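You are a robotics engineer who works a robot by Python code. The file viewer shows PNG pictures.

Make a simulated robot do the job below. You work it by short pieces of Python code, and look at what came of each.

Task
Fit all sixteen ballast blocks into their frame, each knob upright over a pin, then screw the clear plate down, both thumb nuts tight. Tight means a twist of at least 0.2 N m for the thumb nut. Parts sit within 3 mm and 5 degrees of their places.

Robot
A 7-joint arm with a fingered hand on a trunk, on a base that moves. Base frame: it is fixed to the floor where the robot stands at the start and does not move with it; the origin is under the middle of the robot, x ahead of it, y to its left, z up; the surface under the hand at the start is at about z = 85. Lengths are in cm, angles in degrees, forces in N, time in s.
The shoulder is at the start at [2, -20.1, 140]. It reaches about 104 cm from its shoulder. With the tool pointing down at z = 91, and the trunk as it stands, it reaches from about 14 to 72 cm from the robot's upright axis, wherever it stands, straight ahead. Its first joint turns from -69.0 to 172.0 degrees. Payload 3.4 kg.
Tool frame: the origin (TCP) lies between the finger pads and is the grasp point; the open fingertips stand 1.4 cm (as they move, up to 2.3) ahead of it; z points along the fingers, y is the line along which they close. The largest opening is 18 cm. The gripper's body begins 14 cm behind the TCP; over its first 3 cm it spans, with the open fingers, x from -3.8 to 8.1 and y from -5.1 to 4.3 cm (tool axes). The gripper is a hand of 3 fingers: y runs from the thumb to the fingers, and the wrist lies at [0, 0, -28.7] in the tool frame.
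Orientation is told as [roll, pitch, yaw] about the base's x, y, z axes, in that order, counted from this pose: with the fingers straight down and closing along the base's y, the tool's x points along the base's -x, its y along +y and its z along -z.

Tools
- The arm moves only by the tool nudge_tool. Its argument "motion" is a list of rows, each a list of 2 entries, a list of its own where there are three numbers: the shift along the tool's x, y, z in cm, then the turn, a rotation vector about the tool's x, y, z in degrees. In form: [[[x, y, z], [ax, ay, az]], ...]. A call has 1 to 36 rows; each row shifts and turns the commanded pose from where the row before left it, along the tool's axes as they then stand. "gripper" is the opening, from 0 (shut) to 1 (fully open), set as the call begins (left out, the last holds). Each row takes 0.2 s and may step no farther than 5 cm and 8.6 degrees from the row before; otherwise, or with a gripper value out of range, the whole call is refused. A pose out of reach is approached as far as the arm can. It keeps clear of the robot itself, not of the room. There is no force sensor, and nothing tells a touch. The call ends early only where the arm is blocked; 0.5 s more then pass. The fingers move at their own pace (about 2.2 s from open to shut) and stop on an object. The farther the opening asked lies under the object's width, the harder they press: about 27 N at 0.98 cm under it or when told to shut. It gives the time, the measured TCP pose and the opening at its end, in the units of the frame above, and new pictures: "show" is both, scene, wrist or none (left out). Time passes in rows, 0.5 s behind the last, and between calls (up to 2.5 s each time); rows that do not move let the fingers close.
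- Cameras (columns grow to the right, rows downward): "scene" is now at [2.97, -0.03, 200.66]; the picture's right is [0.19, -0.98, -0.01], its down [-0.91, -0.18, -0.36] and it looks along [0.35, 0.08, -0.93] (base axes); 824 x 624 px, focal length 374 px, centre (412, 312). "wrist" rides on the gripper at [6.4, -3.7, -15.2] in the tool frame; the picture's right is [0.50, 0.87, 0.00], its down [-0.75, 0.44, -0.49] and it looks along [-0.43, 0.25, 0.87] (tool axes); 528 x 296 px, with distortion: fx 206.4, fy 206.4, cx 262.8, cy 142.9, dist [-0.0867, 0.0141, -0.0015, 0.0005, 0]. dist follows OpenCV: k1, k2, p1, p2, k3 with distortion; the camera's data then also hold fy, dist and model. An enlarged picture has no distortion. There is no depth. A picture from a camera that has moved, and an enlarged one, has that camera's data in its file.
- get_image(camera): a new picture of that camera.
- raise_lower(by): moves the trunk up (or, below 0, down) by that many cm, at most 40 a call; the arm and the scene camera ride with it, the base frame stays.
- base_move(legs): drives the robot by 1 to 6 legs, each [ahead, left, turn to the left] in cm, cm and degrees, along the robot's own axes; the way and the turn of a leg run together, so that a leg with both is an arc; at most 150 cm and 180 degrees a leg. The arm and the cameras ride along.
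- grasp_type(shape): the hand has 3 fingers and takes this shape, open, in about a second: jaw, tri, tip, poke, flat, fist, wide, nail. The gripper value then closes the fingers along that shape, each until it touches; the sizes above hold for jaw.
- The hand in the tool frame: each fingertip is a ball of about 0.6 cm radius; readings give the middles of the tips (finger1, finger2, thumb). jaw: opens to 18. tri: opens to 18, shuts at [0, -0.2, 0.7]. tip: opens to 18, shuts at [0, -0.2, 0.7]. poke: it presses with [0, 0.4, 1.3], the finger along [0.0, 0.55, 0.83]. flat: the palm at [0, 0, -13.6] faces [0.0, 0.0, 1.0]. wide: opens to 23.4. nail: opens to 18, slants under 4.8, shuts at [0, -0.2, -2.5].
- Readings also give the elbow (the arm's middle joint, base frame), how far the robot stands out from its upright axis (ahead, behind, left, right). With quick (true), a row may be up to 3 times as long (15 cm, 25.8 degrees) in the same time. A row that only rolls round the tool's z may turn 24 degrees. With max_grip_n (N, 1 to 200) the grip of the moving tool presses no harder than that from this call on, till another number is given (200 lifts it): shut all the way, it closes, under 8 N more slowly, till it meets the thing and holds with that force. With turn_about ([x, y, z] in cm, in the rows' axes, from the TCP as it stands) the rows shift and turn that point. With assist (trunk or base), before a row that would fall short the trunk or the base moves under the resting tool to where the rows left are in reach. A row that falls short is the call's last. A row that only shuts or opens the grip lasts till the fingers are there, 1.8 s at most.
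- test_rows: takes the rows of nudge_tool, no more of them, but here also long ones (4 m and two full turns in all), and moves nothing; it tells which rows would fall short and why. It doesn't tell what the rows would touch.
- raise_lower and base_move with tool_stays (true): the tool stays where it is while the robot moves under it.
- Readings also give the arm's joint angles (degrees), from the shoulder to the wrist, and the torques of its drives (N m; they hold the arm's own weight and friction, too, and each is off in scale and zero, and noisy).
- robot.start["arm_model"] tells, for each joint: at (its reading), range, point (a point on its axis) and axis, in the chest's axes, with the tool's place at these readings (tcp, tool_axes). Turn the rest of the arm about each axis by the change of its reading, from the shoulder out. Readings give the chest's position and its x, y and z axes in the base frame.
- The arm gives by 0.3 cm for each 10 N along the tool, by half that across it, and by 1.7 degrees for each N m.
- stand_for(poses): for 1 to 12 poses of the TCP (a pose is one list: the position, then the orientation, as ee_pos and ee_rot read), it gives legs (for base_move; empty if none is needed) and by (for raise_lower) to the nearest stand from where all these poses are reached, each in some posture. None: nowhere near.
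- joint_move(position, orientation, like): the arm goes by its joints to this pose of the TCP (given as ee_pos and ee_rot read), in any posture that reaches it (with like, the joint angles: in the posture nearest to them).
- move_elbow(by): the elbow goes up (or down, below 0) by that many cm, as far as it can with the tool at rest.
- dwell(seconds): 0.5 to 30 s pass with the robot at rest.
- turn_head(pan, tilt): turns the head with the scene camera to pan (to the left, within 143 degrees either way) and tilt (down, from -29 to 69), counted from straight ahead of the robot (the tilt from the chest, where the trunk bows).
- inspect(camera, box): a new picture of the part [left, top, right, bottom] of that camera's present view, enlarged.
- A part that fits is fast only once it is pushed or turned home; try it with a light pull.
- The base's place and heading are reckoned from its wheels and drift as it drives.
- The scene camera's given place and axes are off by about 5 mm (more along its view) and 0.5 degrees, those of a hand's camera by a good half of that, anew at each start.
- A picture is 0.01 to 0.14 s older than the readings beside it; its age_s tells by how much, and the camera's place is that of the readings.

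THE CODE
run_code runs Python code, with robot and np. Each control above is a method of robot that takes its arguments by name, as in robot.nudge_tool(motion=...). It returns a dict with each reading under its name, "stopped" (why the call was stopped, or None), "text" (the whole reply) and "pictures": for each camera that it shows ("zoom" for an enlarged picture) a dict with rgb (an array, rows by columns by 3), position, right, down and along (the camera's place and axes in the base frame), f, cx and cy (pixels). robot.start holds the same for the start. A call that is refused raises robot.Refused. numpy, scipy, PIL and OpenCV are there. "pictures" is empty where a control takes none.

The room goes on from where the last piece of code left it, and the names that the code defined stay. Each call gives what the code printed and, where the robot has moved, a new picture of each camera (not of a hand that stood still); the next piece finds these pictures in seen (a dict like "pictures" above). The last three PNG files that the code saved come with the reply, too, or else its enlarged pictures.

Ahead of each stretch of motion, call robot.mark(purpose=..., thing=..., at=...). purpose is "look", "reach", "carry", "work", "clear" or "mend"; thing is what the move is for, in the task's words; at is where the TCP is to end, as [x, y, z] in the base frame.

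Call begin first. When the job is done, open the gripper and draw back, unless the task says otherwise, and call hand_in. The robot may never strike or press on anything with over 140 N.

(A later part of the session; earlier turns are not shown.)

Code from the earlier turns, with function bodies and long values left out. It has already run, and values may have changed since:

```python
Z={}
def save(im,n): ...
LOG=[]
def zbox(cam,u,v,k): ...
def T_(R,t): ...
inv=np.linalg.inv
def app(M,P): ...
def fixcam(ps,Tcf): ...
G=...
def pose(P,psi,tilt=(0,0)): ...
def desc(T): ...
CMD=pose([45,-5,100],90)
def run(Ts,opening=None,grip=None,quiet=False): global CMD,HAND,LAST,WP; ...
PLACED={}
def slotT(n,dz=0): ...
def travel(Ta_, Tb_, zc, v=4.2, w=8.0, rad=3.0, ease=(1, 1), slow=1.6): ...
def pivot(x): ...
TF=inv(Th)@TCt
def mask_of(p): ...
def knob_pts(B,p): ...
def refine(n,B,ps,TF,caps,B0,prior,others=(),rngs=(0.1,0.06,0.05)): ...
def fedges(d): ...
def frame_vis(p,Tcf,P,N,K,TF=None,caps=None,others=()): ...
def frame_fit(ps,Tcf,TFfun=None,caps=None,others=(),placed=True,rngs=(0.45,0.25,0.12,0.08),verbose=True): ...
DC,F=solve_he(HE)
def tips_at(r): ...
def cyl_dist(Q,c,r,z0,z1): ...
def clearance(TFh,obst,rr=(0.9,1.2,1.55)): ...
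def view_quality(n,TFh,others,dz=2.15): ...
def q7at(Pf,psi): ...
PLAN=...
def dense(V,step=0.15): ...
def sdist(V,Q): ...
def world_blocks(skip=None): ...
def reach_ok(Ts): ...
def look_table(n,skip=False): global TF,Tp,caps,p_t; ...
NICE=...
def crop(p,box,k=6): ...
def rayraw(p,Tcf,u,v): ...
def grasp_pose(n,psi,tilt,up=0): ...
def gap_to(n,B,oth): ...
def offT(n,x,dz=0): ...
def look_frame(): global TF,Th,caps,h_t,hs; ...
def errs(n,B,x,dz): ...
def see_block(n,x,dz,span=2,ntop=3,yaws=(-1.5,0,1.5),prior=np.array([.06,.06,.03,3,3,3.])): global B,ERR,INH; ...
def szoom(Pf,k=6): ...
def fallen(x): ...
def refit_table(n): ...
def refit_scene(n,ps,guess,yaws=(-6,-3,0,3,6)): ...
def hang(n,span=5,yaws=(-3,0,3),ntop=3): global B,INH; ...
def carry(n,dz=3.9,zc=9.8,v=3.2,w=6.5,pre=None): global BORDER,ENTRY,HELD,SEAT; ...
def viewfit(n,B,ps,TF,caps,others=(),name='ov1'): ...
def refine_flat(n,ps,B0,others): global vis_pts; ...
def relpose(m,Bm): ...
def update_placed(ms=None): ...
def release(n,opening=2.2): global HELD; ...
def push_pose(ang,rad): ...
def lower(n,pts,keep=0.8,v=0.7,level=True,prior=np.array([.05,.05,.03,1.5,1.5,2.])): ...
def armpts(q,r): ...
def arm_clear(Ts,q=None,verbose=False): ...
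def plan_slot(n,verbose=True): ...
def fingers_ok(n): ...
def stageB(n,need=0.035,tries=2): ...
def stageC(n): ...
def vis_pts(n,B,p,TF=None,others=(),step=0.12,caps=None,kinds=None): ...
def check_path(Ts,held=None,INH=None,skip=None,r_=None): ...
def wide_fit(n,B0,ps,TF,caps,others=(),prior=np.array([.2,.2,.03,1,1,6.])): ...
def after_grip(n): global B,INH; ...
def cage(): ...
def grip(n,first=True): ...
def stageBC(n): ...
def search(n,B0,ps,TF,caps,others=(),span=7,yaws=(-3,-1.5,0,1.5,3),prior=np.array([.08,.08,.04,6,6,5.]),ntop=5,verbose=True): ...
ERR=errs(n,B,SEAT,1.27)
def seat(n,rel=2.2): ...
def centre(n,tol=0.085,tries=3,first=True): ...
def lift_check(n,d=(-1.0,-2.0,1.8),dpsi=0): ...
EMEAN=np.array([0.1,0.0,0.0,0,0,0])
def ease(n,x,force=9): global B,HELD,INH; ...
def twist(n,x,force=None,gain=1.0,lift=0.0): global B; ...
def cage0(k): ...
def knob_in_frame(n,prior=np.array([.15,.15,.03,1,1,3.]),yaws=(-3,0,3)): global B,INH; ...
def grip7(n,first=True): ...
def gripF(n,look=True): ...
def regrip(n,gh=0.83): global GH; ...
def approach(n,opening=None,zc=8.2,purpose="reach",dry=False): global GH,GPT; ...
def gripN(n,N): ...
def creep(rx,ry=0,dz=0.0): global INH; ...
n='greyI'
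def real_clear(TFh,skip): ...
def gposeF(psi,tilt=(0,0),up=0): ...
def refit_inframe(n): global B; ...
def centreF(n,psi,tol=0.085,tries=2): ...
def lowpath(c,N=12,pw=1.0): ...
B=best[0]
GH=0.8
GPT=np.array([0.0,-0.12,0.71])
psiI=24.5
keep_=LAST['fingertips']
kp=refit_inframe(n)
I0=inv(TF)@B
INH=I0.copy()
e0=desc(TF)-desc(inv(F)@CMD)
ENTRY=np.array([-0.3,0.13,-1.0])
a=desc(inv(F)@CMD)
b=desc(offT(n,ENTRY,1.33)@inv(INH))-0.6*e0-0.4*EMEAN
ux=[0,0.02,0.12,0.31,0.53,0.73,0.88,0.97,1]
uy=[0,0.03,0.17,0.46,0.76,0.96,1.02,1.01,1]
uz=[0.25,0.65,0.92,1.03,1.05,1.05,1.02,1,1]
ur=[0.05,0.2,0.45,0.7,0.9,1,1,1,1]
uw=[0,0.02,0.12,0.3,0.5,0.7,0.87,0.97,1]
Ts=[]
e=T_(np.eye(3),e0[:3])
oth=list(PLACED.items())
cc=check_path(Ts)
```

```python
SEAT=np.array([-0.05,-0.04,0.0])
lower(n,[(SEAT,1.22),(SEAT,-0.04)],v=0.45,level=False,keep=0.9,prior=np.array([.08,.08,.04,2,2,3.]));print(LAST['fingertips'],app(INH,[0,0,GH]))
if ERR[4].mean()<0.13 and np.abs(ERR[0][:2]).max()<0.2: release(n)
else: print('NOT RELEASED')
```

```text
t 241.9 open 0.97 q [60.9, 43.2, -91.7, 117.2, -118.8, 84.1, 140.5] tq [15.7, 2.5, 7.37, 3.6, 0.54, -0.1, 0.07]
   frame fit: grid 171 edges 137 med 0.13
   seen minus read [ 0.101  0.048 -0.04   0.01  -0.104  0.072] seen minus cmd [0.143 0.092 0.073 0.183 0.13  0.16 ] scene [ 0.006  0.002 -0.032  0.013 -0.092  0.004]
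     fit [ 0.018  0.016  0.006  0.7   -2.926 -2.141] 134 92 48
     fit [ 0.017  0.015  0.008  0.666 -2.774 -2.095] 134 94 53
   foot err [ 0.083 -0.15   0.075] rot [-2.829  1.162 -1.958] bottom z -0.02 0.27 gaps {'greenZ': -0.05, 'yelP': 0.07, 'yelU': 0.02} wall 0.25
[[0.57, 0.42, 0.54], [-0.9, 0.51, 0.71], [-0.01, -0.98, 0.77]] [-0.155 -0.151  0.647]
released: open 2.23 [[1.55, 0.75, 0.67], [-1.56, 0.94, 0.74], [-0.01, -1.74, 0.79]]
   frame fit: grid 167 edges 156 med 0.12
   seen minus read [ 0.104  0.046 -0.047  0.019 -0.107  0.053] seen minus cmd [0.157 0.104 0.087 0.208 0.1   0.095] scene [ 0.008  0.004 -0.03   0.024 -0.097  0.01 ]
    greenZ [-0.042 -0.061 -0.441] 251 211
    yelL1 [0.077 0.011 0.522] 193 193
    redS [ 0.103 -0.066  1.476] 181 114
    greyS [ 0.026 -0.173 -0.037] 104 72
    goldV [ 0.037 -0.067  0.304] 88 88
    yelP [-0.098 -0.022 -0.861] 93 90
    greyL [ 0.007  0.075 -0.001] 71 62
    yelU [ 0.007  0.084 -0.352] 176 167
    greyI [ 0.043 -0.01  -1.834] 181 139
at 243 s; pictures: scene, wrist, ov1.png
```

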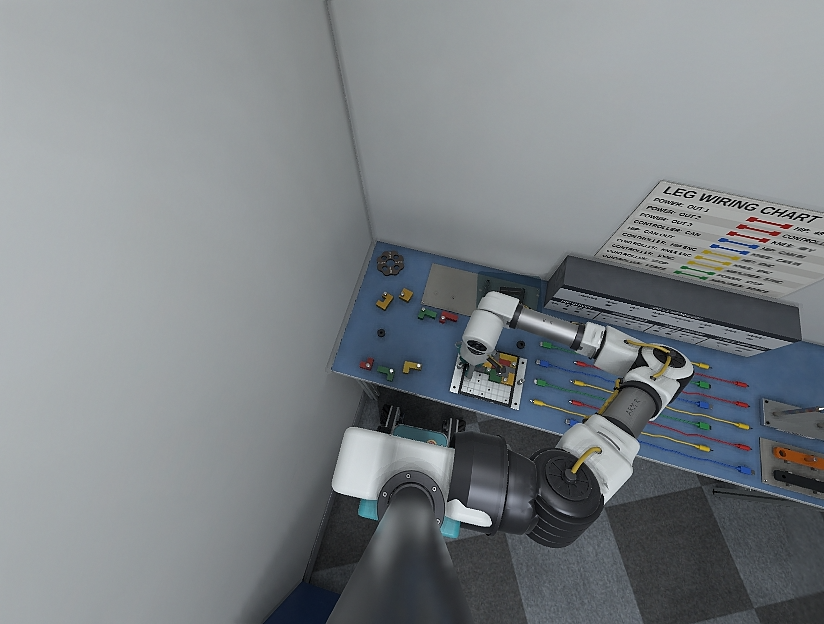

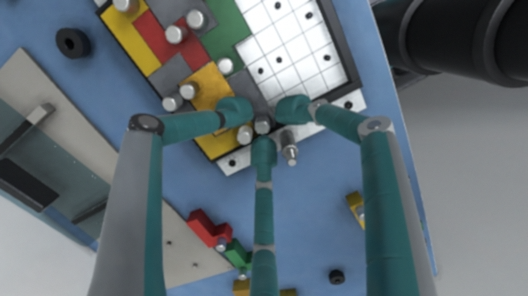

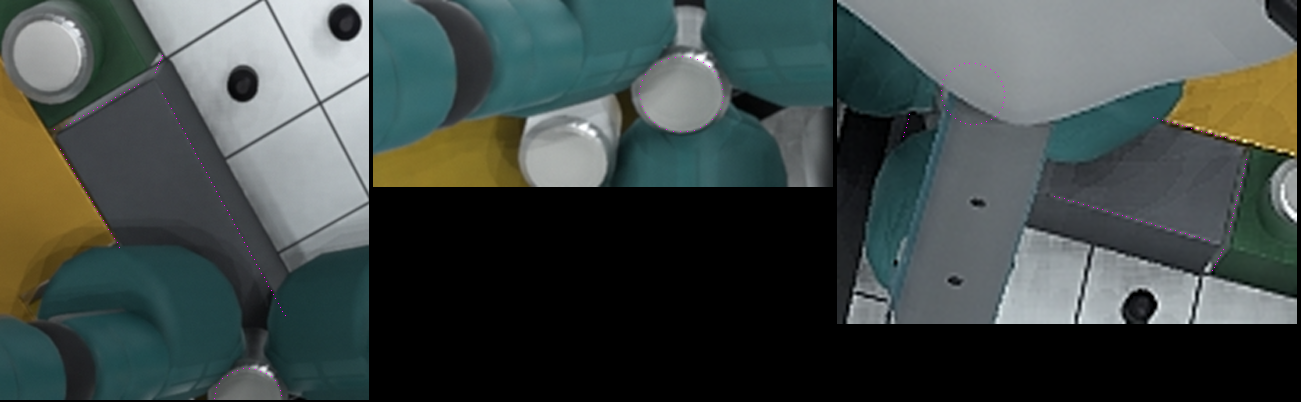

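```python
def approach(n,opening=None,zc=8.2,purpose="reach",dry=False):
    global GPT,GH
    psi,tilt=PLAN[n];GPT=np.array([0.05,-0.13,0.71]);GH=0.81+0.006*np.hypot(*tilt)
    Ts=travel(CMD,F@grasp_pose(n,psi,tilt,1.1),F[2,3]+zc,rad=2.6)
    c,w=check_path(Ts,skip=n);a=arm_clear(Ts);print('   arm',a)
    if dry: return
    assert c>-0.05 and w>0.8 and min(a[:2])>1.2 and reach_ok(Ts)
    robot.mark(purpose=purpose,thing=NICE[n]+" ballast block",at=[float(x) for x in (F@grasp_pose(n,psi,tilt))[:3,3]])
    run(Ts,opening=opening);look_table(n);refit_table(n)
def grip7(n,first=True):
    centre(n,tol=0.07,first=first)
    run([CMD],opening=0,grip=7,quiet=True);print('   7 N: open',LAST['opening'],LAST['fingertips'])
    look_table(n,skip=True);after_grip(n);k=app(INH,[0,0,GH]);print('   cage0',cage0(k),'tips over top',app(inv(INH),LAST['fingertips'])[:,2])
    return -0.09<k[0]<0.13 and -0.23<k[1]<0.0 and cage0(k).max()<139
n='redL';approach(n)
ok=grip7(n);print(ok)
```

```text
path: 25 rows; clearance block 9.00  fingers 0.44 greyI@0 left wall 24.3 back wall 15.6
   arm (np.float64(26.4), np.float64(12.4), array([  75.,   24., -102.,   89., -104.,   72.,  -29.]))
t 248.5 open 2.24 cmd [ 57.324  11.626  89.591 191.232  -0.003  -0.029] hand-cmd [ 0.143 -0.012  0.076  0.214  0.069  0.163]
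   q [75.0, 23.8, -101.4, 89.3, -104.2, 72.8, -28.3] tq [20.69, 0.13, 8.87, 1.5, 0.69, -0.18, 0.12] tips [[1.55, 0.75, 0.67], [-1.56, 0.94, 0.74], [-0.01, -1.74, 0.79]] trunk 3.7
n 276 med 0.22 inl 0.84
   seen minus read [-0.158 -0.041 -0.008  0.004  0.007  0.002] seen minus cmd [-0.018 -0.054  0.068  0.207  0.059  0.123]
   block vs map [ 0.002 -0.016 -0.     0.002  0.004 -0.069] (173, np.int64(119))
   knob in tool [ 0.081 -0.16   1.878]
n 328 med 0.28 inl 0.82
   seen minus read [ 0.008 -0.176 -0.008  0.09  -0.028  0.003] seen minus cmd [ 0.04   0.022  0.048  0.357 -0.172 -0.197]
   block vs map [-0.002 -0.015 -0.     0.     0.     0.01 ] (234, np.int64(198))
   knob in tool [ 0.021 -0.09   0.716]
   7 N: open 0.94 [[0.81, 0.48, 0.68], [-0.82, 0.48, 0.63], [0.01, -1.01, 0.74]]
n 120 med 0.29 inl 0.76
   seen minus read [ 0.013 -0.108 -0.072 -0.11  -0.01  -0.002] seen minus cmd [0.009 0.015 0.03  0.252 0.007 0.001]
   wide fit 130 120
   moved by grip [-0.015 -0.013 -0.002  0.221  0.128 -0.009] grip point in tool [ 0.039 -0.076  0.702] cage 127.6
   cage0 [112. 120. 128.] tips over top [0.837 0.882 0.766]
True
at 251 s; pictures: scene, wrist, ov2.png, ov1.png
```

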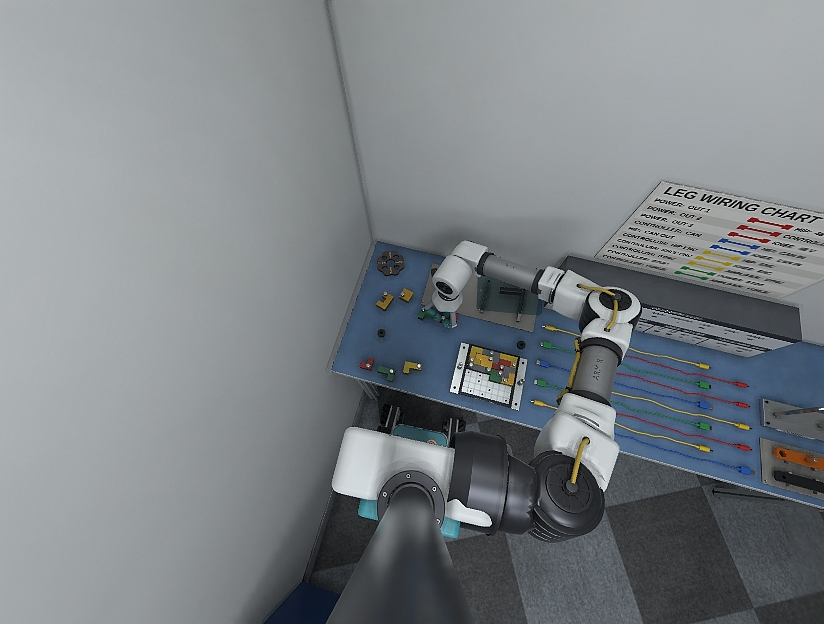

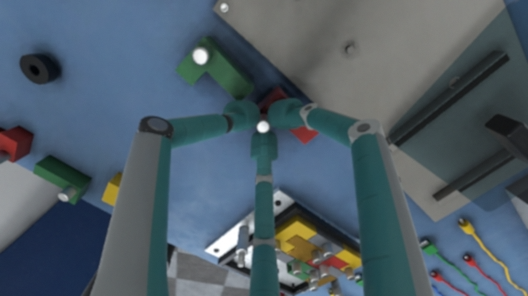

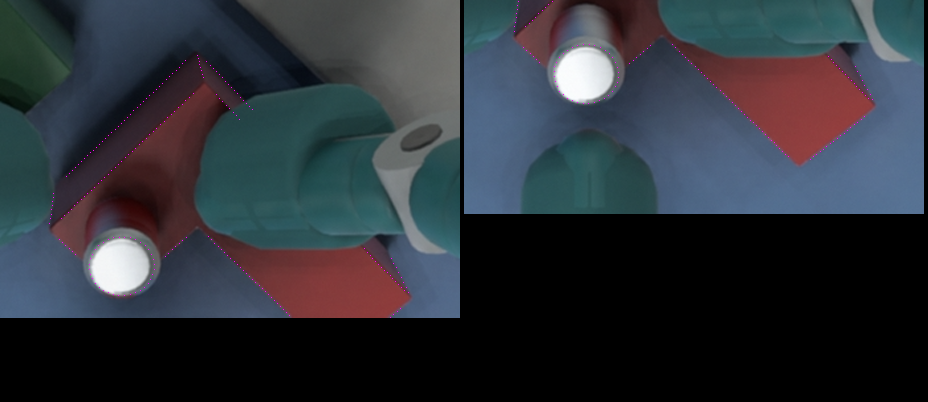

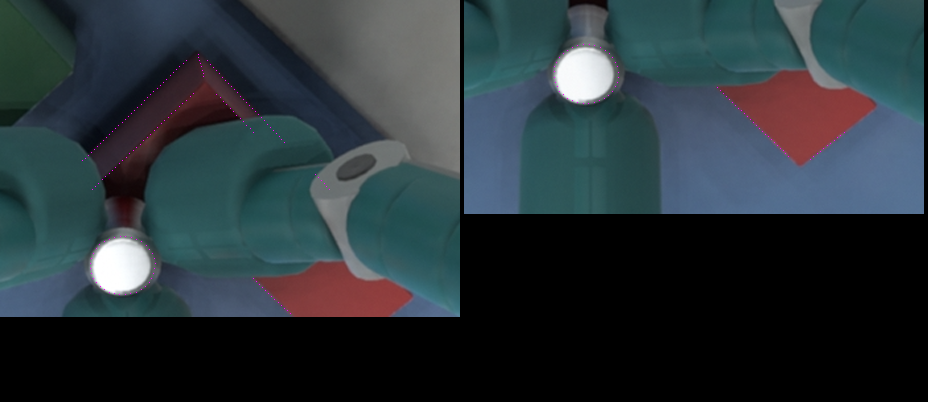

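```python
pp=[zbox('wrist',470,140,3),zbox('wrist',470,70,3)];fixcam(pp,Tp);Z['plate_w2']=pp
sz=zbox('scene',490,376,6);Z['fr9']=sz
ok=gripF(n);print(ok)
if ok: lift_check(n,(-0.8,-0.8,2.0),-5)
save(sz['rgb'],'fr')
```

```text
t 251.8 200 N: open 1.04 [[0.68, 0.5, 0.59], [-0.7, 0.56, 0.53], [-0.06, -0.91, 0.53]]
n 124 med 0.29 inl 0.82
   seen minus read [ 0.034 -0.109 -0.054 -0.051 -0.005  0.003] seen minus cmd [0.029 0.01  0.049 0.318 0.003 0.008]
   wide fit 124 111
   moved by grip [-0.013 -0.101  0.034  1.28  -0.068  0.236] grip point in tool [-0.008  0.015  0.684] cage 128.42
   cage0 [122. 120. 119.] tips over top [0.911 0.98  0.943]
True
   path: 4 rows; clearance block 5.52 greenL1@0 fingers 3.93 greenL1@0 left wall 24.6 back wall 15.8
t 253.2 open 1.11 [[0.68, 0.5, 0.59], [-0.87, 0.63, 0.61], [0.05, -0.78, 0.5]]
n 111 med 0.18 inl 0.94
   seen minus read [ 0.015 -0.092  0.044  0.058  0.007  0.001] seen minus cmd [ 0.121 -0.044 -0.037  0.297 -0.044  0.035]
     fit [ 0.014 -0.015  0.053  3.618  1.821 -1.141] 128 122 108
grip point in tool [0.001 0.033 0.631] knob axis in tool [0.481 5.261] tilt [ 0.95  -5.077] over bench 1.55 2.11
   cage 127.85
at 253 s; pictures: scene, wrist, ov1.png, fr.png
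```

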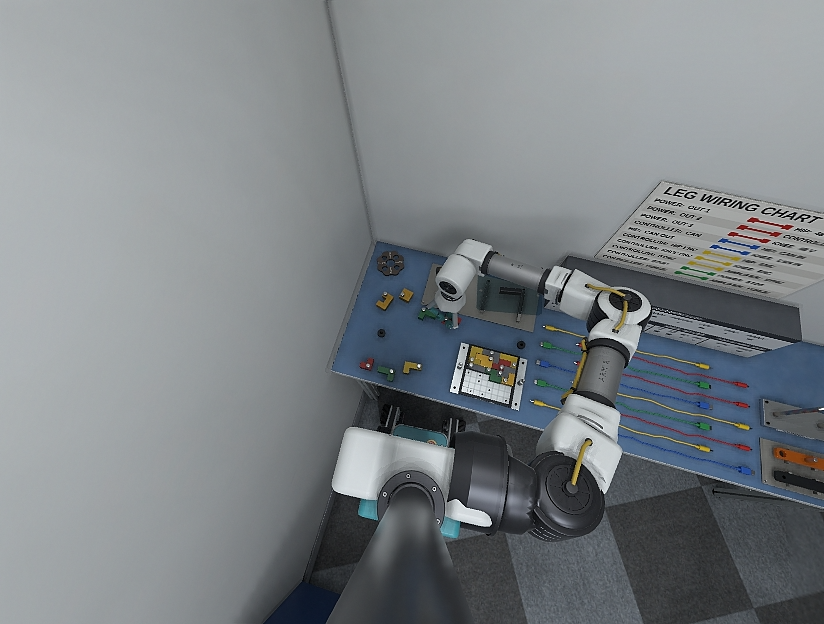

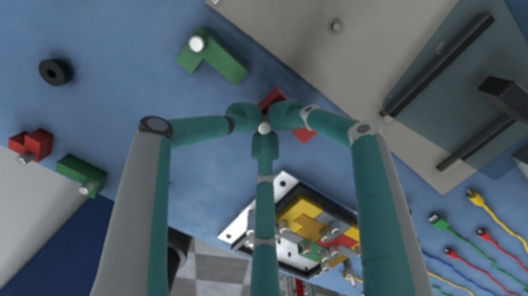

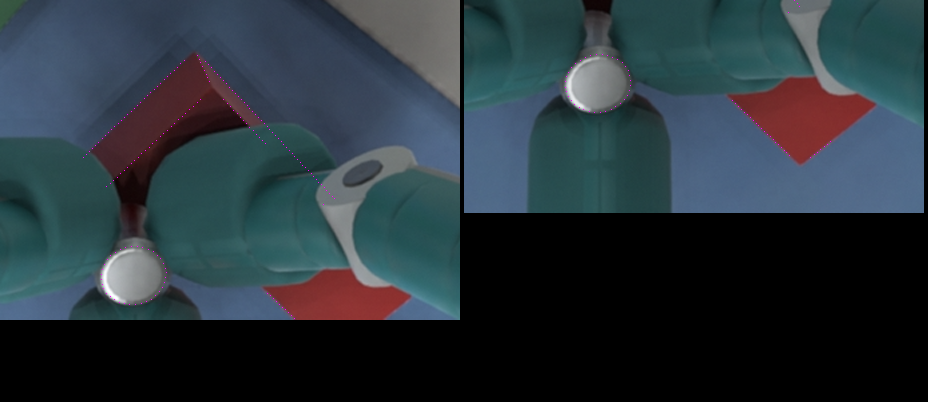

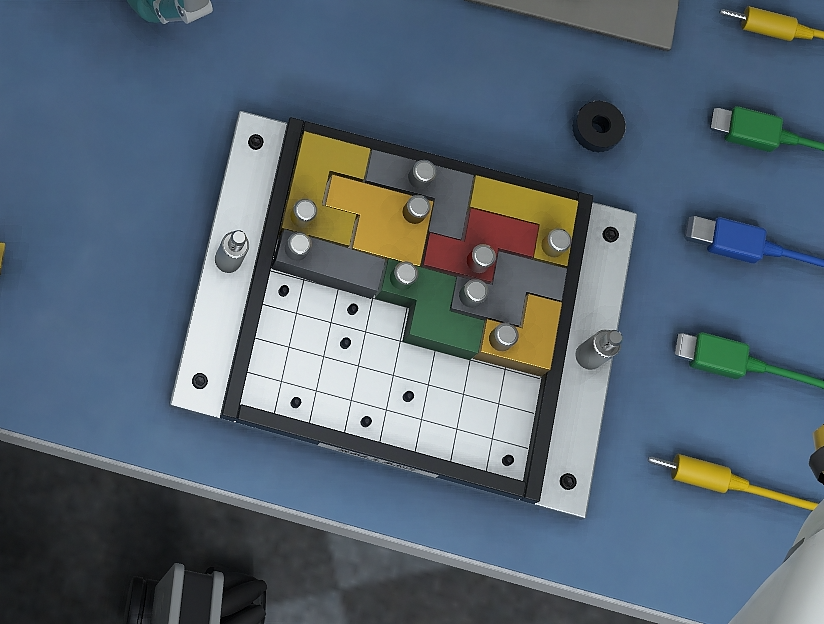

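```python
ok=carry(n,dz=3.3,zc=9.5,v=3.8,w=8.0);fingers_ok(n)
```

```text
seat [-0.05 -0.    0.  ] ({'greenZ': 0.1, 'greyI': 0.05}, 1.84) entry [-0.225  0.1    0.   ] ({'greenZ': 0.24, 'greyI': 0.22}, 1.66)
   path: 15 rows; clearance block 0.40 greenZ@14 fingers 2.62 greenZ@14 left wall 25.5 back wall 16.1
   to [ 42.666  -3.47   92.514 106.394  -1.953   4.89 ]
t 256.6 open 1.09 cmd [ 42.666  -3.47   92.514 106.394  -1.953   4.89 ] hand-cmd [ 0.208  0.025 -0.043 -0.017 -0.022 -0.011]
   q [70.8, 49.4, -99.7, 121.0, -109.5, 79.3, 62.4] tq [16.21, 2.62, 8.35, 3.88, 1.07, 0.01, 0.08] tips [[0.68, 0.5, 0.59], [-0.8, 0.49, 0.72], [-0.02, -0.87, 0.49]] trunk 3.7
   frame fit: grid 93 edges 201 med 0.13
   seen minus read [-0.112  0.03  -0.001  0.12  -0.213  0.159] seen minus cmd [ 0.095  0.058 -0.044  0.093 -0.279  0.161] scene [ 0.005  0.001 -0.053 -0.032 -0.081  0.002]
     fit [-0.028  0.034  0.013  0.012  0.109 -1.766] 221 192 175
   foot err [ 0.119  0.075 -0.031] rot [-0.163  0.149 -1.665] bottom z 3.26 3.29 gaps {'greenZ': 0.2, 'greyI': 0.13} wall 1.71
   grip point [-0.016 -0.005  0.614] axis in tool [0.583 5.304]
   finger clearance at the seat (ball, pad) [0.86 0.35] at entry [1.14 0.55]
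at 257 s; pictures: scene, wrist, ov1.png
```

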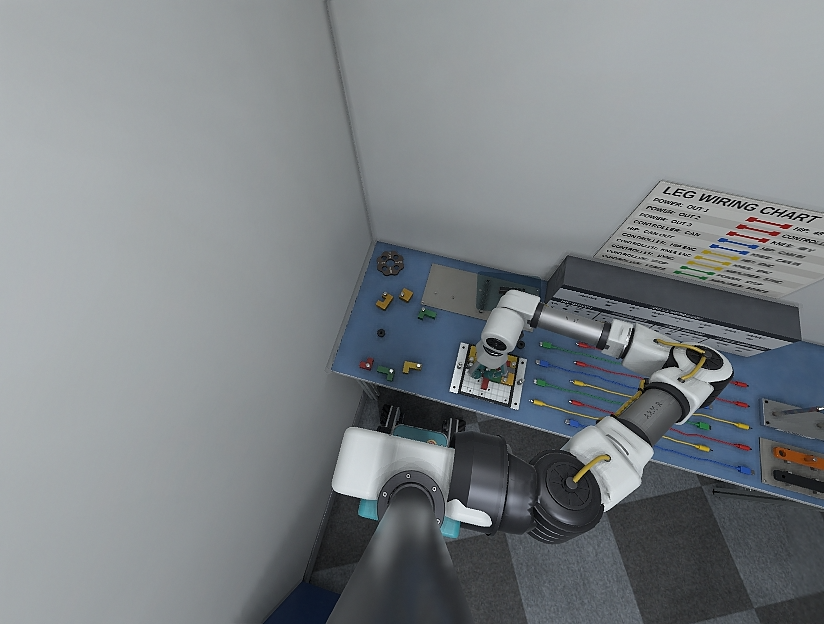

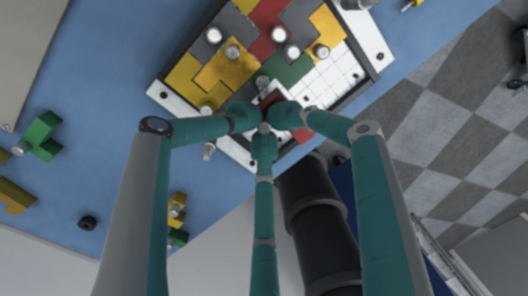

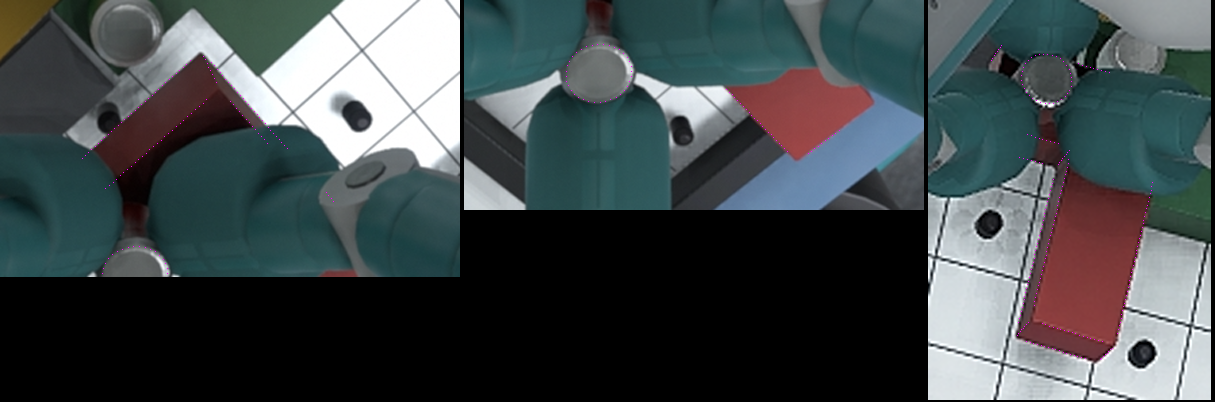

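```python
SEAT=np.array([-0.03,0.0,0.0]);okC=stageBC(n);print(okC,app(INH,[0,0,GH]))
if okC: print(seat(n))
```

```text
t 258.2 open 1.0 q [68.6, 48.9, -100.7, 118.7, -111.9, 77.2, 60.0] tq [15.44, 2.03, 8.03, 3.37, 0.88, 0.01, 0.06]
   frame fit: grid 66 edges 219 med 0.15
   seen minus read [-0.001  0.019  0.018  0.162 -0.171  0.156] seen minus cmd [ 0.114  0.047  0.005 -0.023 -0.109  0.213] scene [ 0.014  0.001 -0.053 -0.049 -0.082  0.006]
     fit [-0.011  0.058 -0.004 -1.151 -0.036  0.357] 189 162 132
   foot err [0.011 0.03  0.024] rot [0.03  1.294 0.296] bottom z 0.72 0.84 gaps {'greenZ': 0.05, 'greyI': 0.01} wall 1.87
True [-0.009 -0.063  0.612]
t 259.1 open 1.0 q [67.9, 48.6, -100.9, 118.0, -112.5, 76.6, 59.8] tq [15.25, 2.06, 7.7, 3.8, 0.89, -0.04, 0.13]
   frame fit: grid 71 edges 214 med 0.17
   seen minus read [ 0.009 -0.047  0.045  0.131 -0.254 -0.013] seen minus cmd [ 0.114  0.071  0.062  0.282 -0.149  0.131] scene [ 0.013 -0.006 -0.059 -0.05  -0.081 -0.003]
     fit [ 0.008  0.006  0.018  0.627 -0.193 -0.225] 137 123 105
   foot err [0.043 0.011 0.075] rot [-0.18   0.599  0.083] bottom z 0.02 0.09 gaps {'greenZ': 0.03, 'greyI': -0.02} wall 1.9
released: open 2.42 [[1.28, 0.77, 0.59], [-1.28, 0.85, 0.54], [0.02, -1.48, 0.42]]
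   frame fit: grid 74 edges 224 med 0.2
   seen minus read [ 0.001 -0.038  0.037  0.119 -0.234  0.019] seen minus cmd [ 0.057  0.061  0.005  0.292 -0.162  0.193] scene [ 0.013 -0.002 -0.064 -0.061 -0.107  0.001]
    greenZ [-0.059 -0.047  0.174] 189 131
    yelL1 [0.071 0.027 0.299] 84 84
    redS [ 0.067 -0.032  0.559] 161 117
    greyS [ 0.049 -0.153 -0.438] 188 102
    goldV [ 0.039 -0.07   0.467] 206 165
    yelP [-0.078 -0.005 -0.407] 236 190
    greyL [0.013 0.062 0.233] 194 151
    yelU [ 0.016  0.085 -0.236] 124 104
    greyI [ 0.053 -0.02  -1.272] 105 85
    redL [-0.017  0.049  0.17 ] 219 192
True
at 260 s; pictures: scene, wrist, ov1.png
```

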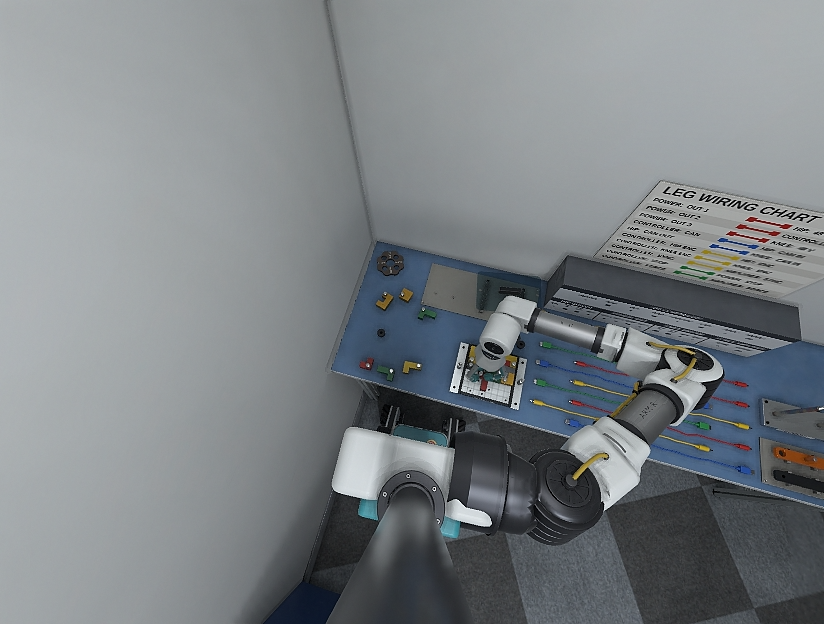

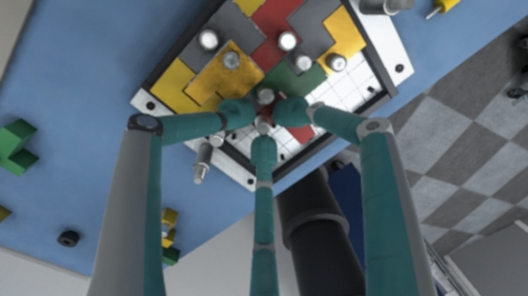

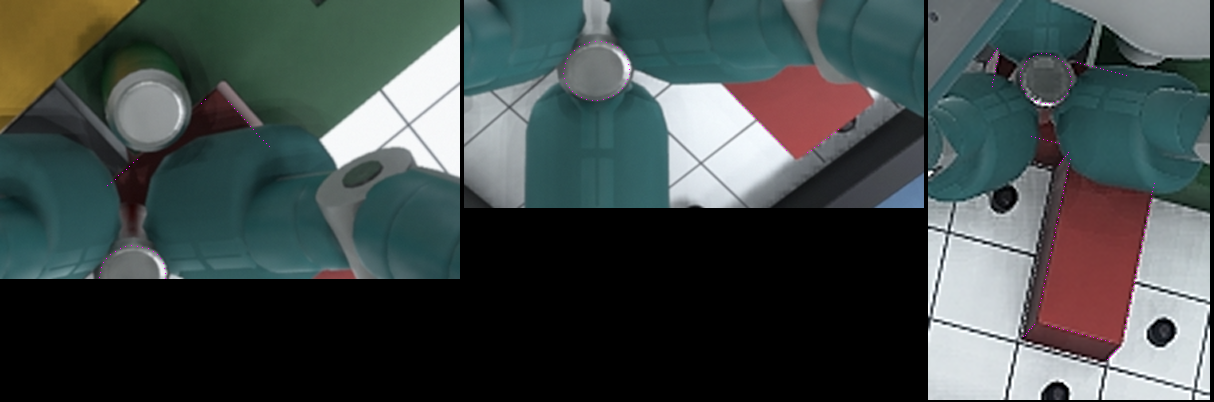

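```python
n='goldU';approach(n,opening=2.6)
ok=grip7(n);print(ok)
```

```text
path: 15 rows; clearance block 9.00  fingers 0.20 redL@0 left wall 4.0 back wall 13.3
   arm (np.float64(5.6), np.float64(9.5), array([  68.,   -7.,  -90.,   53., -108.,   79.,   77.]))
t 263.8 open 2.54 cmd [60.431 32.234 89.591 78.232 -0.003 -0.029] hand-cmd [ 0.144  0.016 -0.002  0.394  0.131 -0.139]
   q [69.0, -6.7, -91.0, 53.6, -108.1, 78.8, 77.9] tq [22.29, -2.84, 7.23, 2.61, 0.71, -0.19, 0.08] tips [[1.71, 0.97, 0.69], [-1.63, 0.94, 0.69], [-0.05, -1.98, 0.79]] trunk 3.7
n 302 med 0.2 inl 0.9
   seen minus read [-0.071 -0.007  0.018 -0.107  0.     0.017] seen minus cmd [ 0.074  0.012  0.016  0.274  0.099 -0.091]
   block vs map [-0.005  0.002 -0.    -0.001 -0.007 -0.079] (248, np.int64(207))
   knob in tool [ 0.079 -0.053  1.826]
n 295 med 0.18 inl 0.96
   seen minus read [ 0.041 -0.057 -0.113  0.073  0.003  0.005] seen minus cmd [ 0.14   0.012 -0.042  0.105 -0.177  0.073]
   block vs map [-0.003  0.007 -0.    -0.002 -0.006 -0.039] (255, np.int64(229))
   knob in tool [ 0.034 -0.072  0.659]
   7 N: open 0.74 [[1.0, 0.56, 0.65], [-0.9, 0.6, 0.67], [-0.04, -0.83, 0.64]]
n 62 med 0.08 inl 1.0
   seen minus read [ 0.051 -0.059 -0.071  0.049  0.006  0.001] seen minus cmd [ 0.154  0.045  0.002  0.091 -0.154  0.052]
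   wide fit 176 170
   moved by grip [-0.196 -0.031  0.027 -0.572 -0.087  0.404] grip point in tool [0.078 0.132 0.676] cage 129.56
   cage0 [134. 106. 120.] tips over top [0.832 0.822 0.844]
False
at 266 s; pictures: scene, wrist, ov2.png, ov1.png
```

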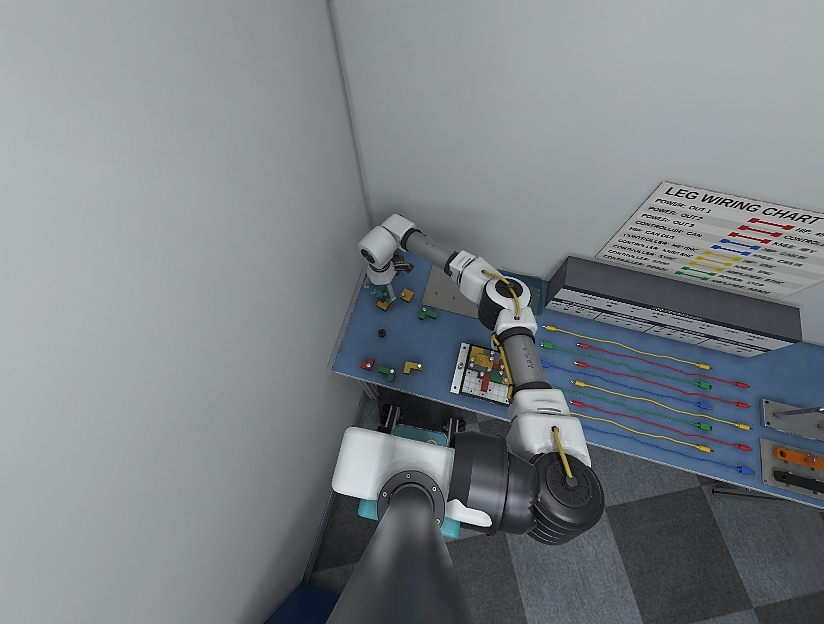

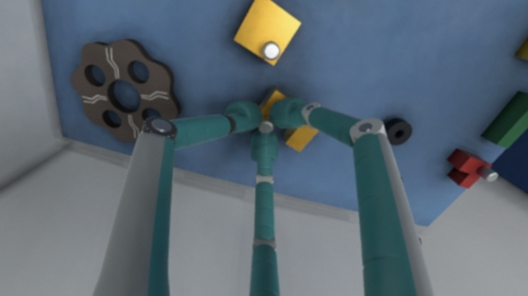

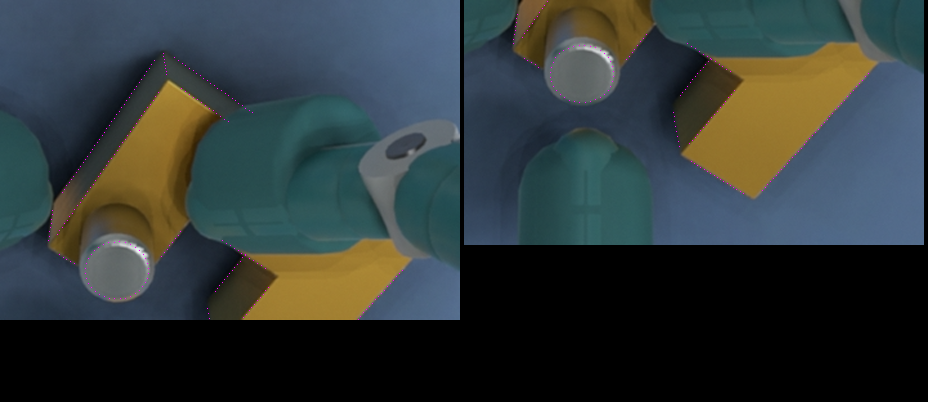

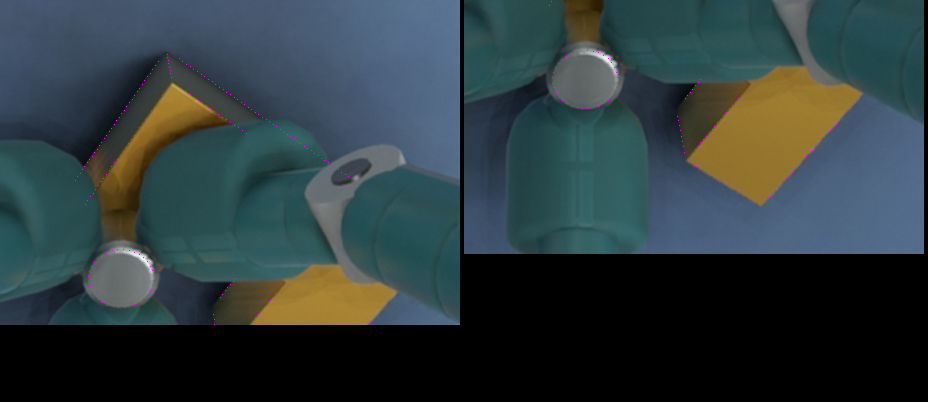

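```python
GPT=np.array([0.03,-0.22,0.71]);ok=regrip(n,gh=0.8);print(ok)
```

```text
knob in tool [0.086 0.132 0.713] BL [ 16.785  38.425 -16.292]
n 269 med 0.21 inl 0.98
   seen minus read [ 0.026 -0.021 -0.059 -0.165  0.003  0.017] seen minus cmd [ 0.085  0.071  0.041  0.082 -0.075 -0.077]
   block vs map [-0.002  0.011 -0.    -0.    -0.006  0.125] (232, np.int64(205))
   knob in tool [ 0.039 -0.238  0.75 ]
   7 N: open 0.84 [[0.88, 0.46, 0.69], [-0.86, 0.49, 0.68], [-0.01, -1.23, 0.78]]
n 62 med 0.07 inl 1.0
   seen minus read [ 0.014 -0.023 -0.051 -0.031  0.005  0.003] seen minus cmd [ 0.08   0.067  0.029  0.196 -0.081 -0.071]
   wide fit 180 173
   moved by grip [-0.054 -0.016  0.023 -0.433 -0.161  0.207] grip point in tool [ 0.041 -0.184  0.715] cage 130.31
   cage0 [101. 126. 133.] tips over top [0.822 0.84  0.733]
True
at 269 s; pictures: scene, wrist, ov2.png, ov1.png
```

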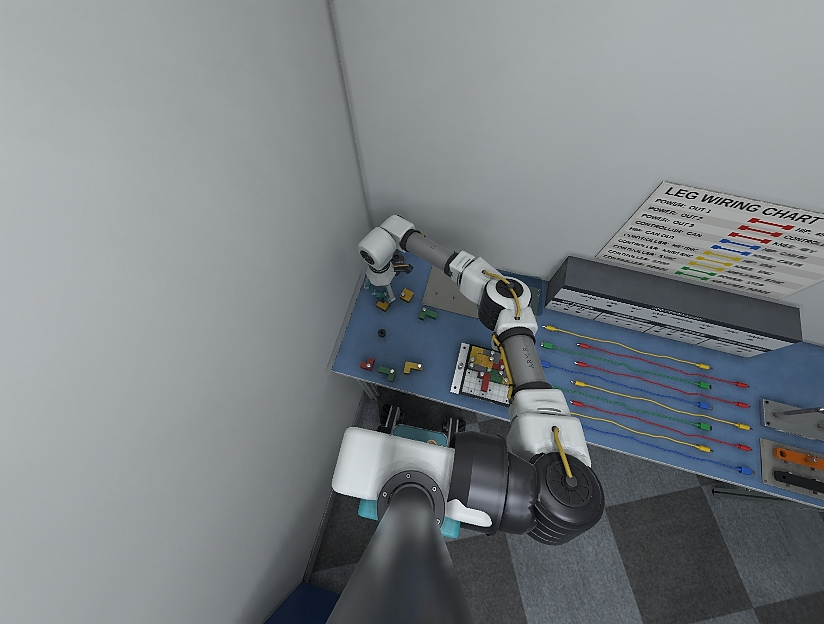

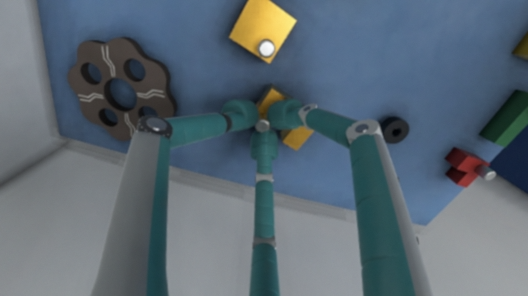

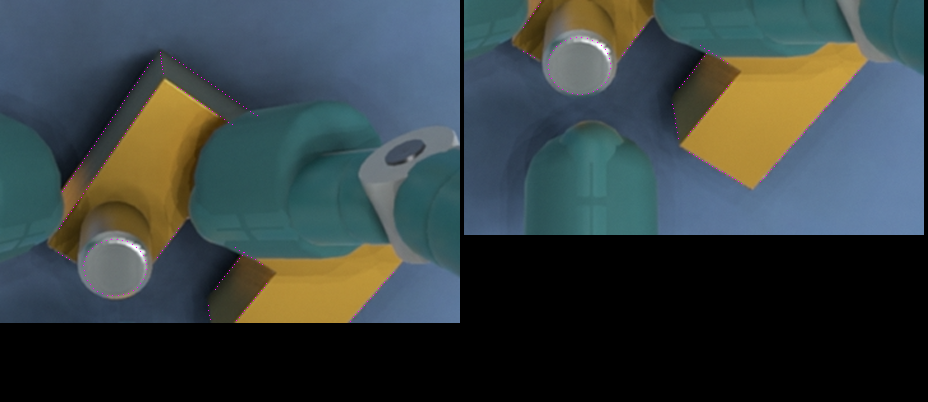

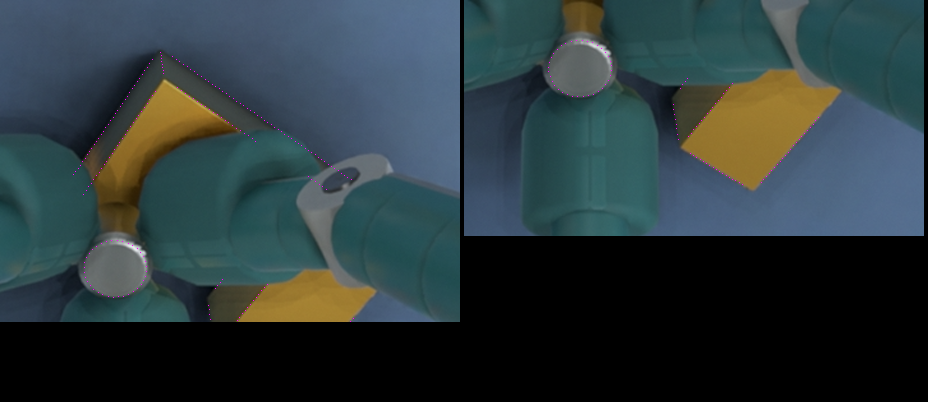

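```python
robot.mark(purpose="reach",thing=NICE[n]+" ballast block",at=[float(x) for x in CMD[:3,3]])
ok=gripF(n);print(ok)
if ok: lift_check(n,(-1.0,-0.4,2.2),4)
```

```text
t 270.0 200 N: open 0.94 [[0.72, 0.51, 0.78], [-0.53, 0.67, 0.75], [0.02, -0.98, 0.57]]
n 62 med 0.09 inl 1.0
   seen minus read [ 0.006 -0.03  -0.054 -0.038  0.005  0.003] seen minus cmd [ 0.074  0.059 -0.005  0.183 -0.089 -0.039]
   wide fit 166 160
   moved by grip [-0.111 -0.042  0.066 -0.308 -0.813  0.005] grip point in tool [ 0.054 -0.122  0.637] cage 141.28
   cage0 [107. 121. 131.] tips over top [0.664 0.7   0.856]
True
   path: 4 rows; clearance block 2.52 goldO@1 fingers 4.09 goldO@0 left wall 4.3 back wall 13.8
t 271.4 open 0.96 [[0.72, 0.51, 0.78], [-0.41, 0.53, 0.71], [0.02, -0.98, 0.57]]
n 63 med 0.08 inl 0.98
   seen minus read [-0.07   0.036  0.013 -0.002 -0.001 -0.   ] seen minus cmd [ 0.118  0.124 -0.013  0.005  0.033 -0.294]
     fit [ 0.031  0.031 -0.015  0.426 -0.641 -0.47 ] 102 85 75
     fit [ 0.008 -0.002  0.026  2.924 -3.721 -1.146] 151 150 143
grip point in tool [ 0.056 -0.129  0.612] knob axis in tool [2.44  4.739] tilt [-5.243 -1.667] over bench 1.8 2.41
   cage 142.25
at 271 s; pictures: scene, wrist, ov1.png
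```

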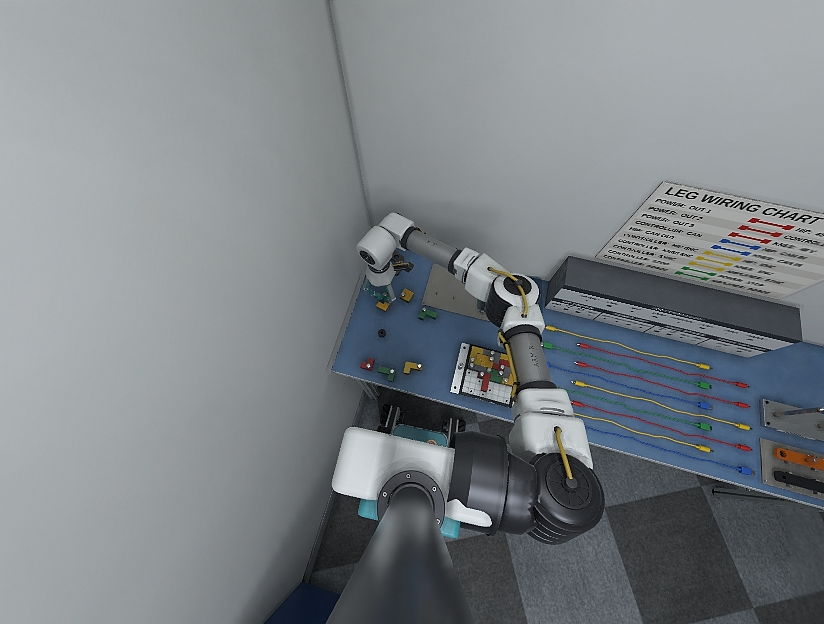

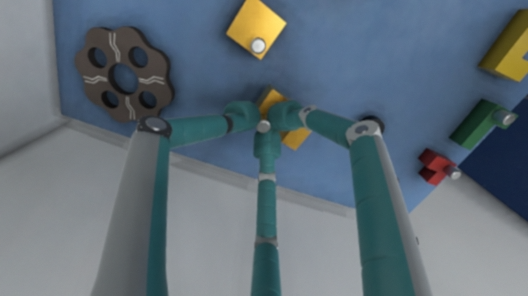

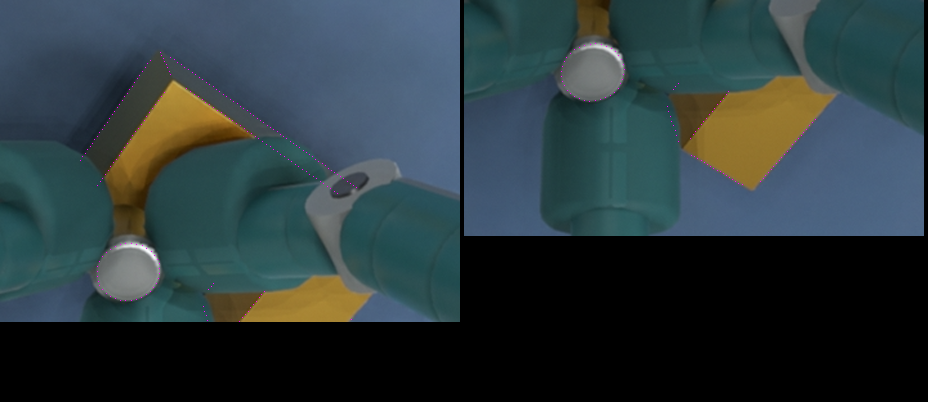

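```python
for r in LOG:
    if r['time_s']<158 and r['opening']<1.5: print(r['time_s'],r['opening'],r['fingertips'],np.round(r['ee_pos'],0))
```

```text
12.3 0.66 [[0.77, 0.56, 0.73], [-0.94, 0.48, 0.72], [-0.01, -0.78, 0.69]] [45. 26. 89.]
15.6 0.71 [[0.77, 0.56, 0.73], [-0.94, 0.48, 0.72], [-0.01, -0.78, 0.69]] [45. -5. 91.]
16.7 0.78 [[0.77, 0.56, 0.73], [-0.82, 0.58, 0.71], [-0.02, -0.65, 0.65]] [45. -5. 90.]
17.5 0.78 [[0.77, 0.56, 0.73], [-0.82, 0.58, 0.71], [-0.02, -0.65, 0.65]] [45. -5. 90.]
18.2 0.79 [[0.77, 0.56, 0.73], [-0.82, 0.58, 0.71], [-0.02, -0.65, 0.65]] [45. -5. 90.]
18.9 0.79 [[0.81, 0.63, 0.65], [-0.82, 0.58, 0.71], [-0.02, -0.65, 0.65]] [45. -6. 89.]
26.8 0.84 [[0.77, 0.45, 0.58], [-1.1, 0.56, 0.67], [-0.06, -0.59, 0.55]] [59. 38. 89.]
31.7 0.0 [[0.58, 0.03, 0.73], [-0.62, 0.16, 0.78], [-0.02, 0.09, 0.35]] [47. -9. 93.]
38.2 0.92 [[0.71, 0.53, 0.62], [-0.95, 0.58, 0.64], [0.03, -0.82, 0.6]] [52. 22. 89.]
39.4 0.85 [[0.79, 0.49, 0.68], [-0.95, 0.58, 0.64], [0.03, -0.82, 0.6]] [52. 22. 90.]
44.5 0.0 [[0.4, 0.31, 0.72], [-0.5, 0.21, 0.76], [0.02, -0.39, 0.57]] [ 48. -13.  91.]
51.5 0.89 [[0.82, 0.45, 0.76], [-0.81, 0.52, 0.72], [0.02, -1.06, 0.71]] [55. 20. 88.]
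52.4 0.84 [[0.82, 0.45, 0.76], [-0.83, 0.47, 0.81], [0.02, -1.06, 0.71]] [55. 20. 89.]
53.1 0.85 [[0.82, 0.45, 0.76], [-0.71, 0.49, 0.7], [0.02, -1.06, 0.71]] [55. 20. 88.]
53.7 0.95 [[0.71, 0.4, 0.56], [-0.71, 0.46, 0.68], [-0.01, -1.1, 0.53]] [55. 20. 89.]
56.2 0.99 [[0.71, 0.4, 0.56], [-0.71, 0.46, 0.68], [0.09, -0.93, 0.7]] [48. 19. 90.]
59.2 0.96 [[0.61, 0.39, 0.55], [-0.8, 0.52, 0.67], [0.01, -0.95, 0.58]] [47. 18. 91.]
63.1 0.95 [[0.72, 0.3, 0.59], [-0.84, 0.33, 0.64], [0.01, -0.95, 0.58]] [ 48. -12.  91.]
64.2 0.9 [[0.72, 0.3, 0.59], [-0.84, 0.33, 0.64], [0.01, -0.95, 0.58]] [ 48. -12.  90.]
65.4 0.96 [[0.72, 0.3, 0.59], [-0.69, 0.4, 0.71], [0.01, -0.95, 0.58]] [ 48. -12.  89.]
78.9 1.11 [[0.89, 0.49, 0.8], [-1.1, 0.61, 0.75], [0.01, -1.14, 0.7]] [52. 24. 88.]
79.7 1.09 [[0.74, 0.34, 0.69], [-0.88, 0.45, 0.59], [-0.03, -0.92, 0.51]] [52. 24. 88.]
81.2 1.03 [[0.61, 0.43, 0.69], [-0.93, 0.65, 0.67], [0.0, -0.99, 0.61]] [50. 22. 90.]
85.1 1.04 [[0.57, 0.39, 0.66], [-0.98, 0.44, 0.63], [0.0, -0.99, 0.61]] [46. -9. 93.]
86.1 1.04 [[0.57, 0.39, 0.66], [-0.98, 0.44, 0.63], [0.0, -0.99, 0.61]] [46. -9. 91.]
87.2 0.98 [[0.57, 0.39, 0.66], [-0.97, 0.55, 0.64], [-0.01, -0.97, 0.67]] [46. -9. 90.]
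88.0 0.99 [[0.57, 0.39, 0.66], [-0.97, 0.55, 0.64], [-0.01, -0.97, 0.67]] [46. -9. 89.]
95.7 1.13 [[0.76, 0.48, 0.63], [-0.82, 0.46, 0.63], [-0.06, -1.2, 0.72]] [72. 23. 88.]
97.2 1.19 [[0.74, 0.49, 0.58], [-0.57, 0.47, 0.61], [-0.03, -0.88, 0.64]] [72. 23. 89.]
99.0 1.2 [[0.56, 0.54, 0.67], [-0.57, 0.47, 0.61], [0.08, -1.14, 0.5]] [71. 20. 91.]
103.4 1.22 [[0.66, 0.49, 0.6], [-0.62, 0.23, 0.61], [0.04, -1.16, 0.59]] [44. -9. 93.]
104.5 1.23 [[0.54, 0.33, 0.62], [-0.62, 0.23, 0.61], [0.04, -1.16, 0.59]] [44. -9. 91.]
105.7 1.23 [[0.54, 0.33, 0.62], [-0.62, 0.23, 0.61], [0.04, -1.16, 0.59]] [44. -9. 91.]
106.9 1.26 [[0.69, 0.31, 0.59], [-0.62, 0.23, 0.61], [0.04, -1.16, 0.59]] [44. -9. 89.]
113.8 1.2 [[1.02, 0.68, 0.72], [-0.59, 0.45, 0.6], [-0.03, -1.25, 0.74]] [57.  0. 88.]
114.7 1.21 [[0.86, 0.61, 0.71], [-0.45, 0.44, 0.6], [-0.05, -1.23, 0.59]] [57.  0. 88.]
118.8 0.7 [[0.98, 0.55, 0.7], [-0.85, 0.5, 0.76], [-0.02, -0.76, 0.69]] [57.  0. 88.]
119.5 0.68 [[0.98, 0.55, 0.7], [-0.84, 0.54, 0.65], [0.05, -0.6, 0.75]] [57.  0. 88.]
123.0 1.02 [[0.81, 0.38, 0.74], [-0.97, 0.53, 0.65], [0.01, -1.11, 0.7]] [57. -0. 89.]
123.6 0.97 [[0.73, 0.35, 0.7], [-0.87, 0.63, 0.68], [0.01, -1.0, 0.7]] [57. -0. 89.]
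124.6 1.01 [[0.73, 0.35, 0.7], [-0.86, 0.53, 0.58], [0.0, -0.93, 0.52]] [56. -1. 90.]
127.6 0.98 [[0.6, 0.42, 0.72], [-0.83, 0.58, 0.77], [0.0, -0.93, 0.52]] [ 43. -11.  93.]
129.1 0.98 [[0.6, 0.42, 0.72], [-0.83, 0.58, 0.77], [0.0, -0.93, 0.52]] [ 43. -11.  90.]
130.2 1.04 [[0.6, 0.42, 0.72], [-0.83, 0.58, 0.77], [0.0, -0.93, 0.52]] [ 43. -11.  89.]
136.7 0.94 [[0.93, 0.57, 0.69], [-0.84, 0.5, 0.75], [0.03, -1.24, 0.67]] [35.  8. 88.]
137.6 1.22 [[0.77, 0.54, 0.59], [-0.66, 0.4, 0.51], [0.01, -1.02, 0.53]] [35.  8. 88.]
139.2 1.22 [[0.77, 0.54, 0.59], [-0.59, 0.43, 0.61], [0.01, -1.02, 0.53]] [37.  9. 90.]
143.0 1.15 [[0.78, 0.4, 0.56], [-0.59, 0.43, 0.61], [0.02, -0.99, 0.63]] [48. -6. 93.]
144.8 1.16 [[0.78, 0.4, 0.56], [-0.61, 0.26, 0.65], [-0.01, -1.15, 0.61]] [48. -6. 90.]
145.9 1.17 [[0.78, 0.4, 0.56], [-0.61, 0.26, 0.65], [-0.01, -1.15, 0.61]] [48. -5. 89.]
147.9 1.15 [[1.08, 0.57, 0.69], [-0.71, 0.41, 0.68], [-0.03, -1.23, 0.69]] [48. -5. 89.]
148.5 1.09 [[1.02, 0.59, 0.66], [-0.71, 0.41, 0.68], [-0.03, -1.23, 0.69]] [48. -6. 89.]
149.6 1.2 [[1.03, 0.77, 0.79], [0.03, 0.16, 0.43], [-0.04, -0.63, 0.3]] [48. -6. 89.]
153.3 0.82 [[0.83, 0.51, 0.76], [-0.85, 0.43, 0.71], [0.01, -1.08, 0.76]] [48. -6. 89.]
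153.7 0.82 [[0.71, 0.52, 0.72], [-0.85, 0.43, 0.71], [0.06, -1.02, 0.7]] [48. -6. 89.]
155.5 0.84 [[0.57, 0.39, 0.65], [-0.84, 0.44, 0.66], [0.06, -1.02, 0.7]] [48. -6. 90.]
156.4 0.85 [[0.58, 0.57, 0.67], [-0.84, 0.44, 0.66], [0.09, -0.93, 0.73]] [48. -5. 89.]
at 271 s; pictures: none, as the robot has not moved
```

```python
ok=carry(n,dz=3.3,zc=9.6,v=4.2,w=8.3)
if ok: fingers_ok(n)
```

```text
seat [-0. -0.  0.] ({'greenZ': 0.04, 'goldV': 0.13, 'redL': 0.13}, 1.89) entry [-0.2 -0.1  0. ] ({'greenZ': 0.24, 'goldV': 0.33, 'redL': 0.23}, 1.69)
   path: 18 rows; clearance block 0.47 goldV@17 fingers 3.92 goldV@17 left wall 4.8 back wall 14.7
   to [ 38.946  -7.402  92.494 185.426  -4.497  -2.909]
t 275.4 open 0.0 cmd [ 38.946  -7.402  92.494 185.426  -4.497  -2.909] hand-cmd [ 0.369  0.054 -0.013  0.233 -0.119 -0.201]
   q [81.6, 51.1, -116.1, 133.6, -120.6, 75.9, -2.2] tq [13.78, 1.04, 5.69, 3.33, 0.69, -0.16, 0.07] tips [[-1.55, 0.18, 0.18], [-0.21, -1.31, 0.51], [-0.01, 0.53, 0.56]] trunk 3.7
EMPTY HAND
at 276 s; pictures: scene, wrist
```

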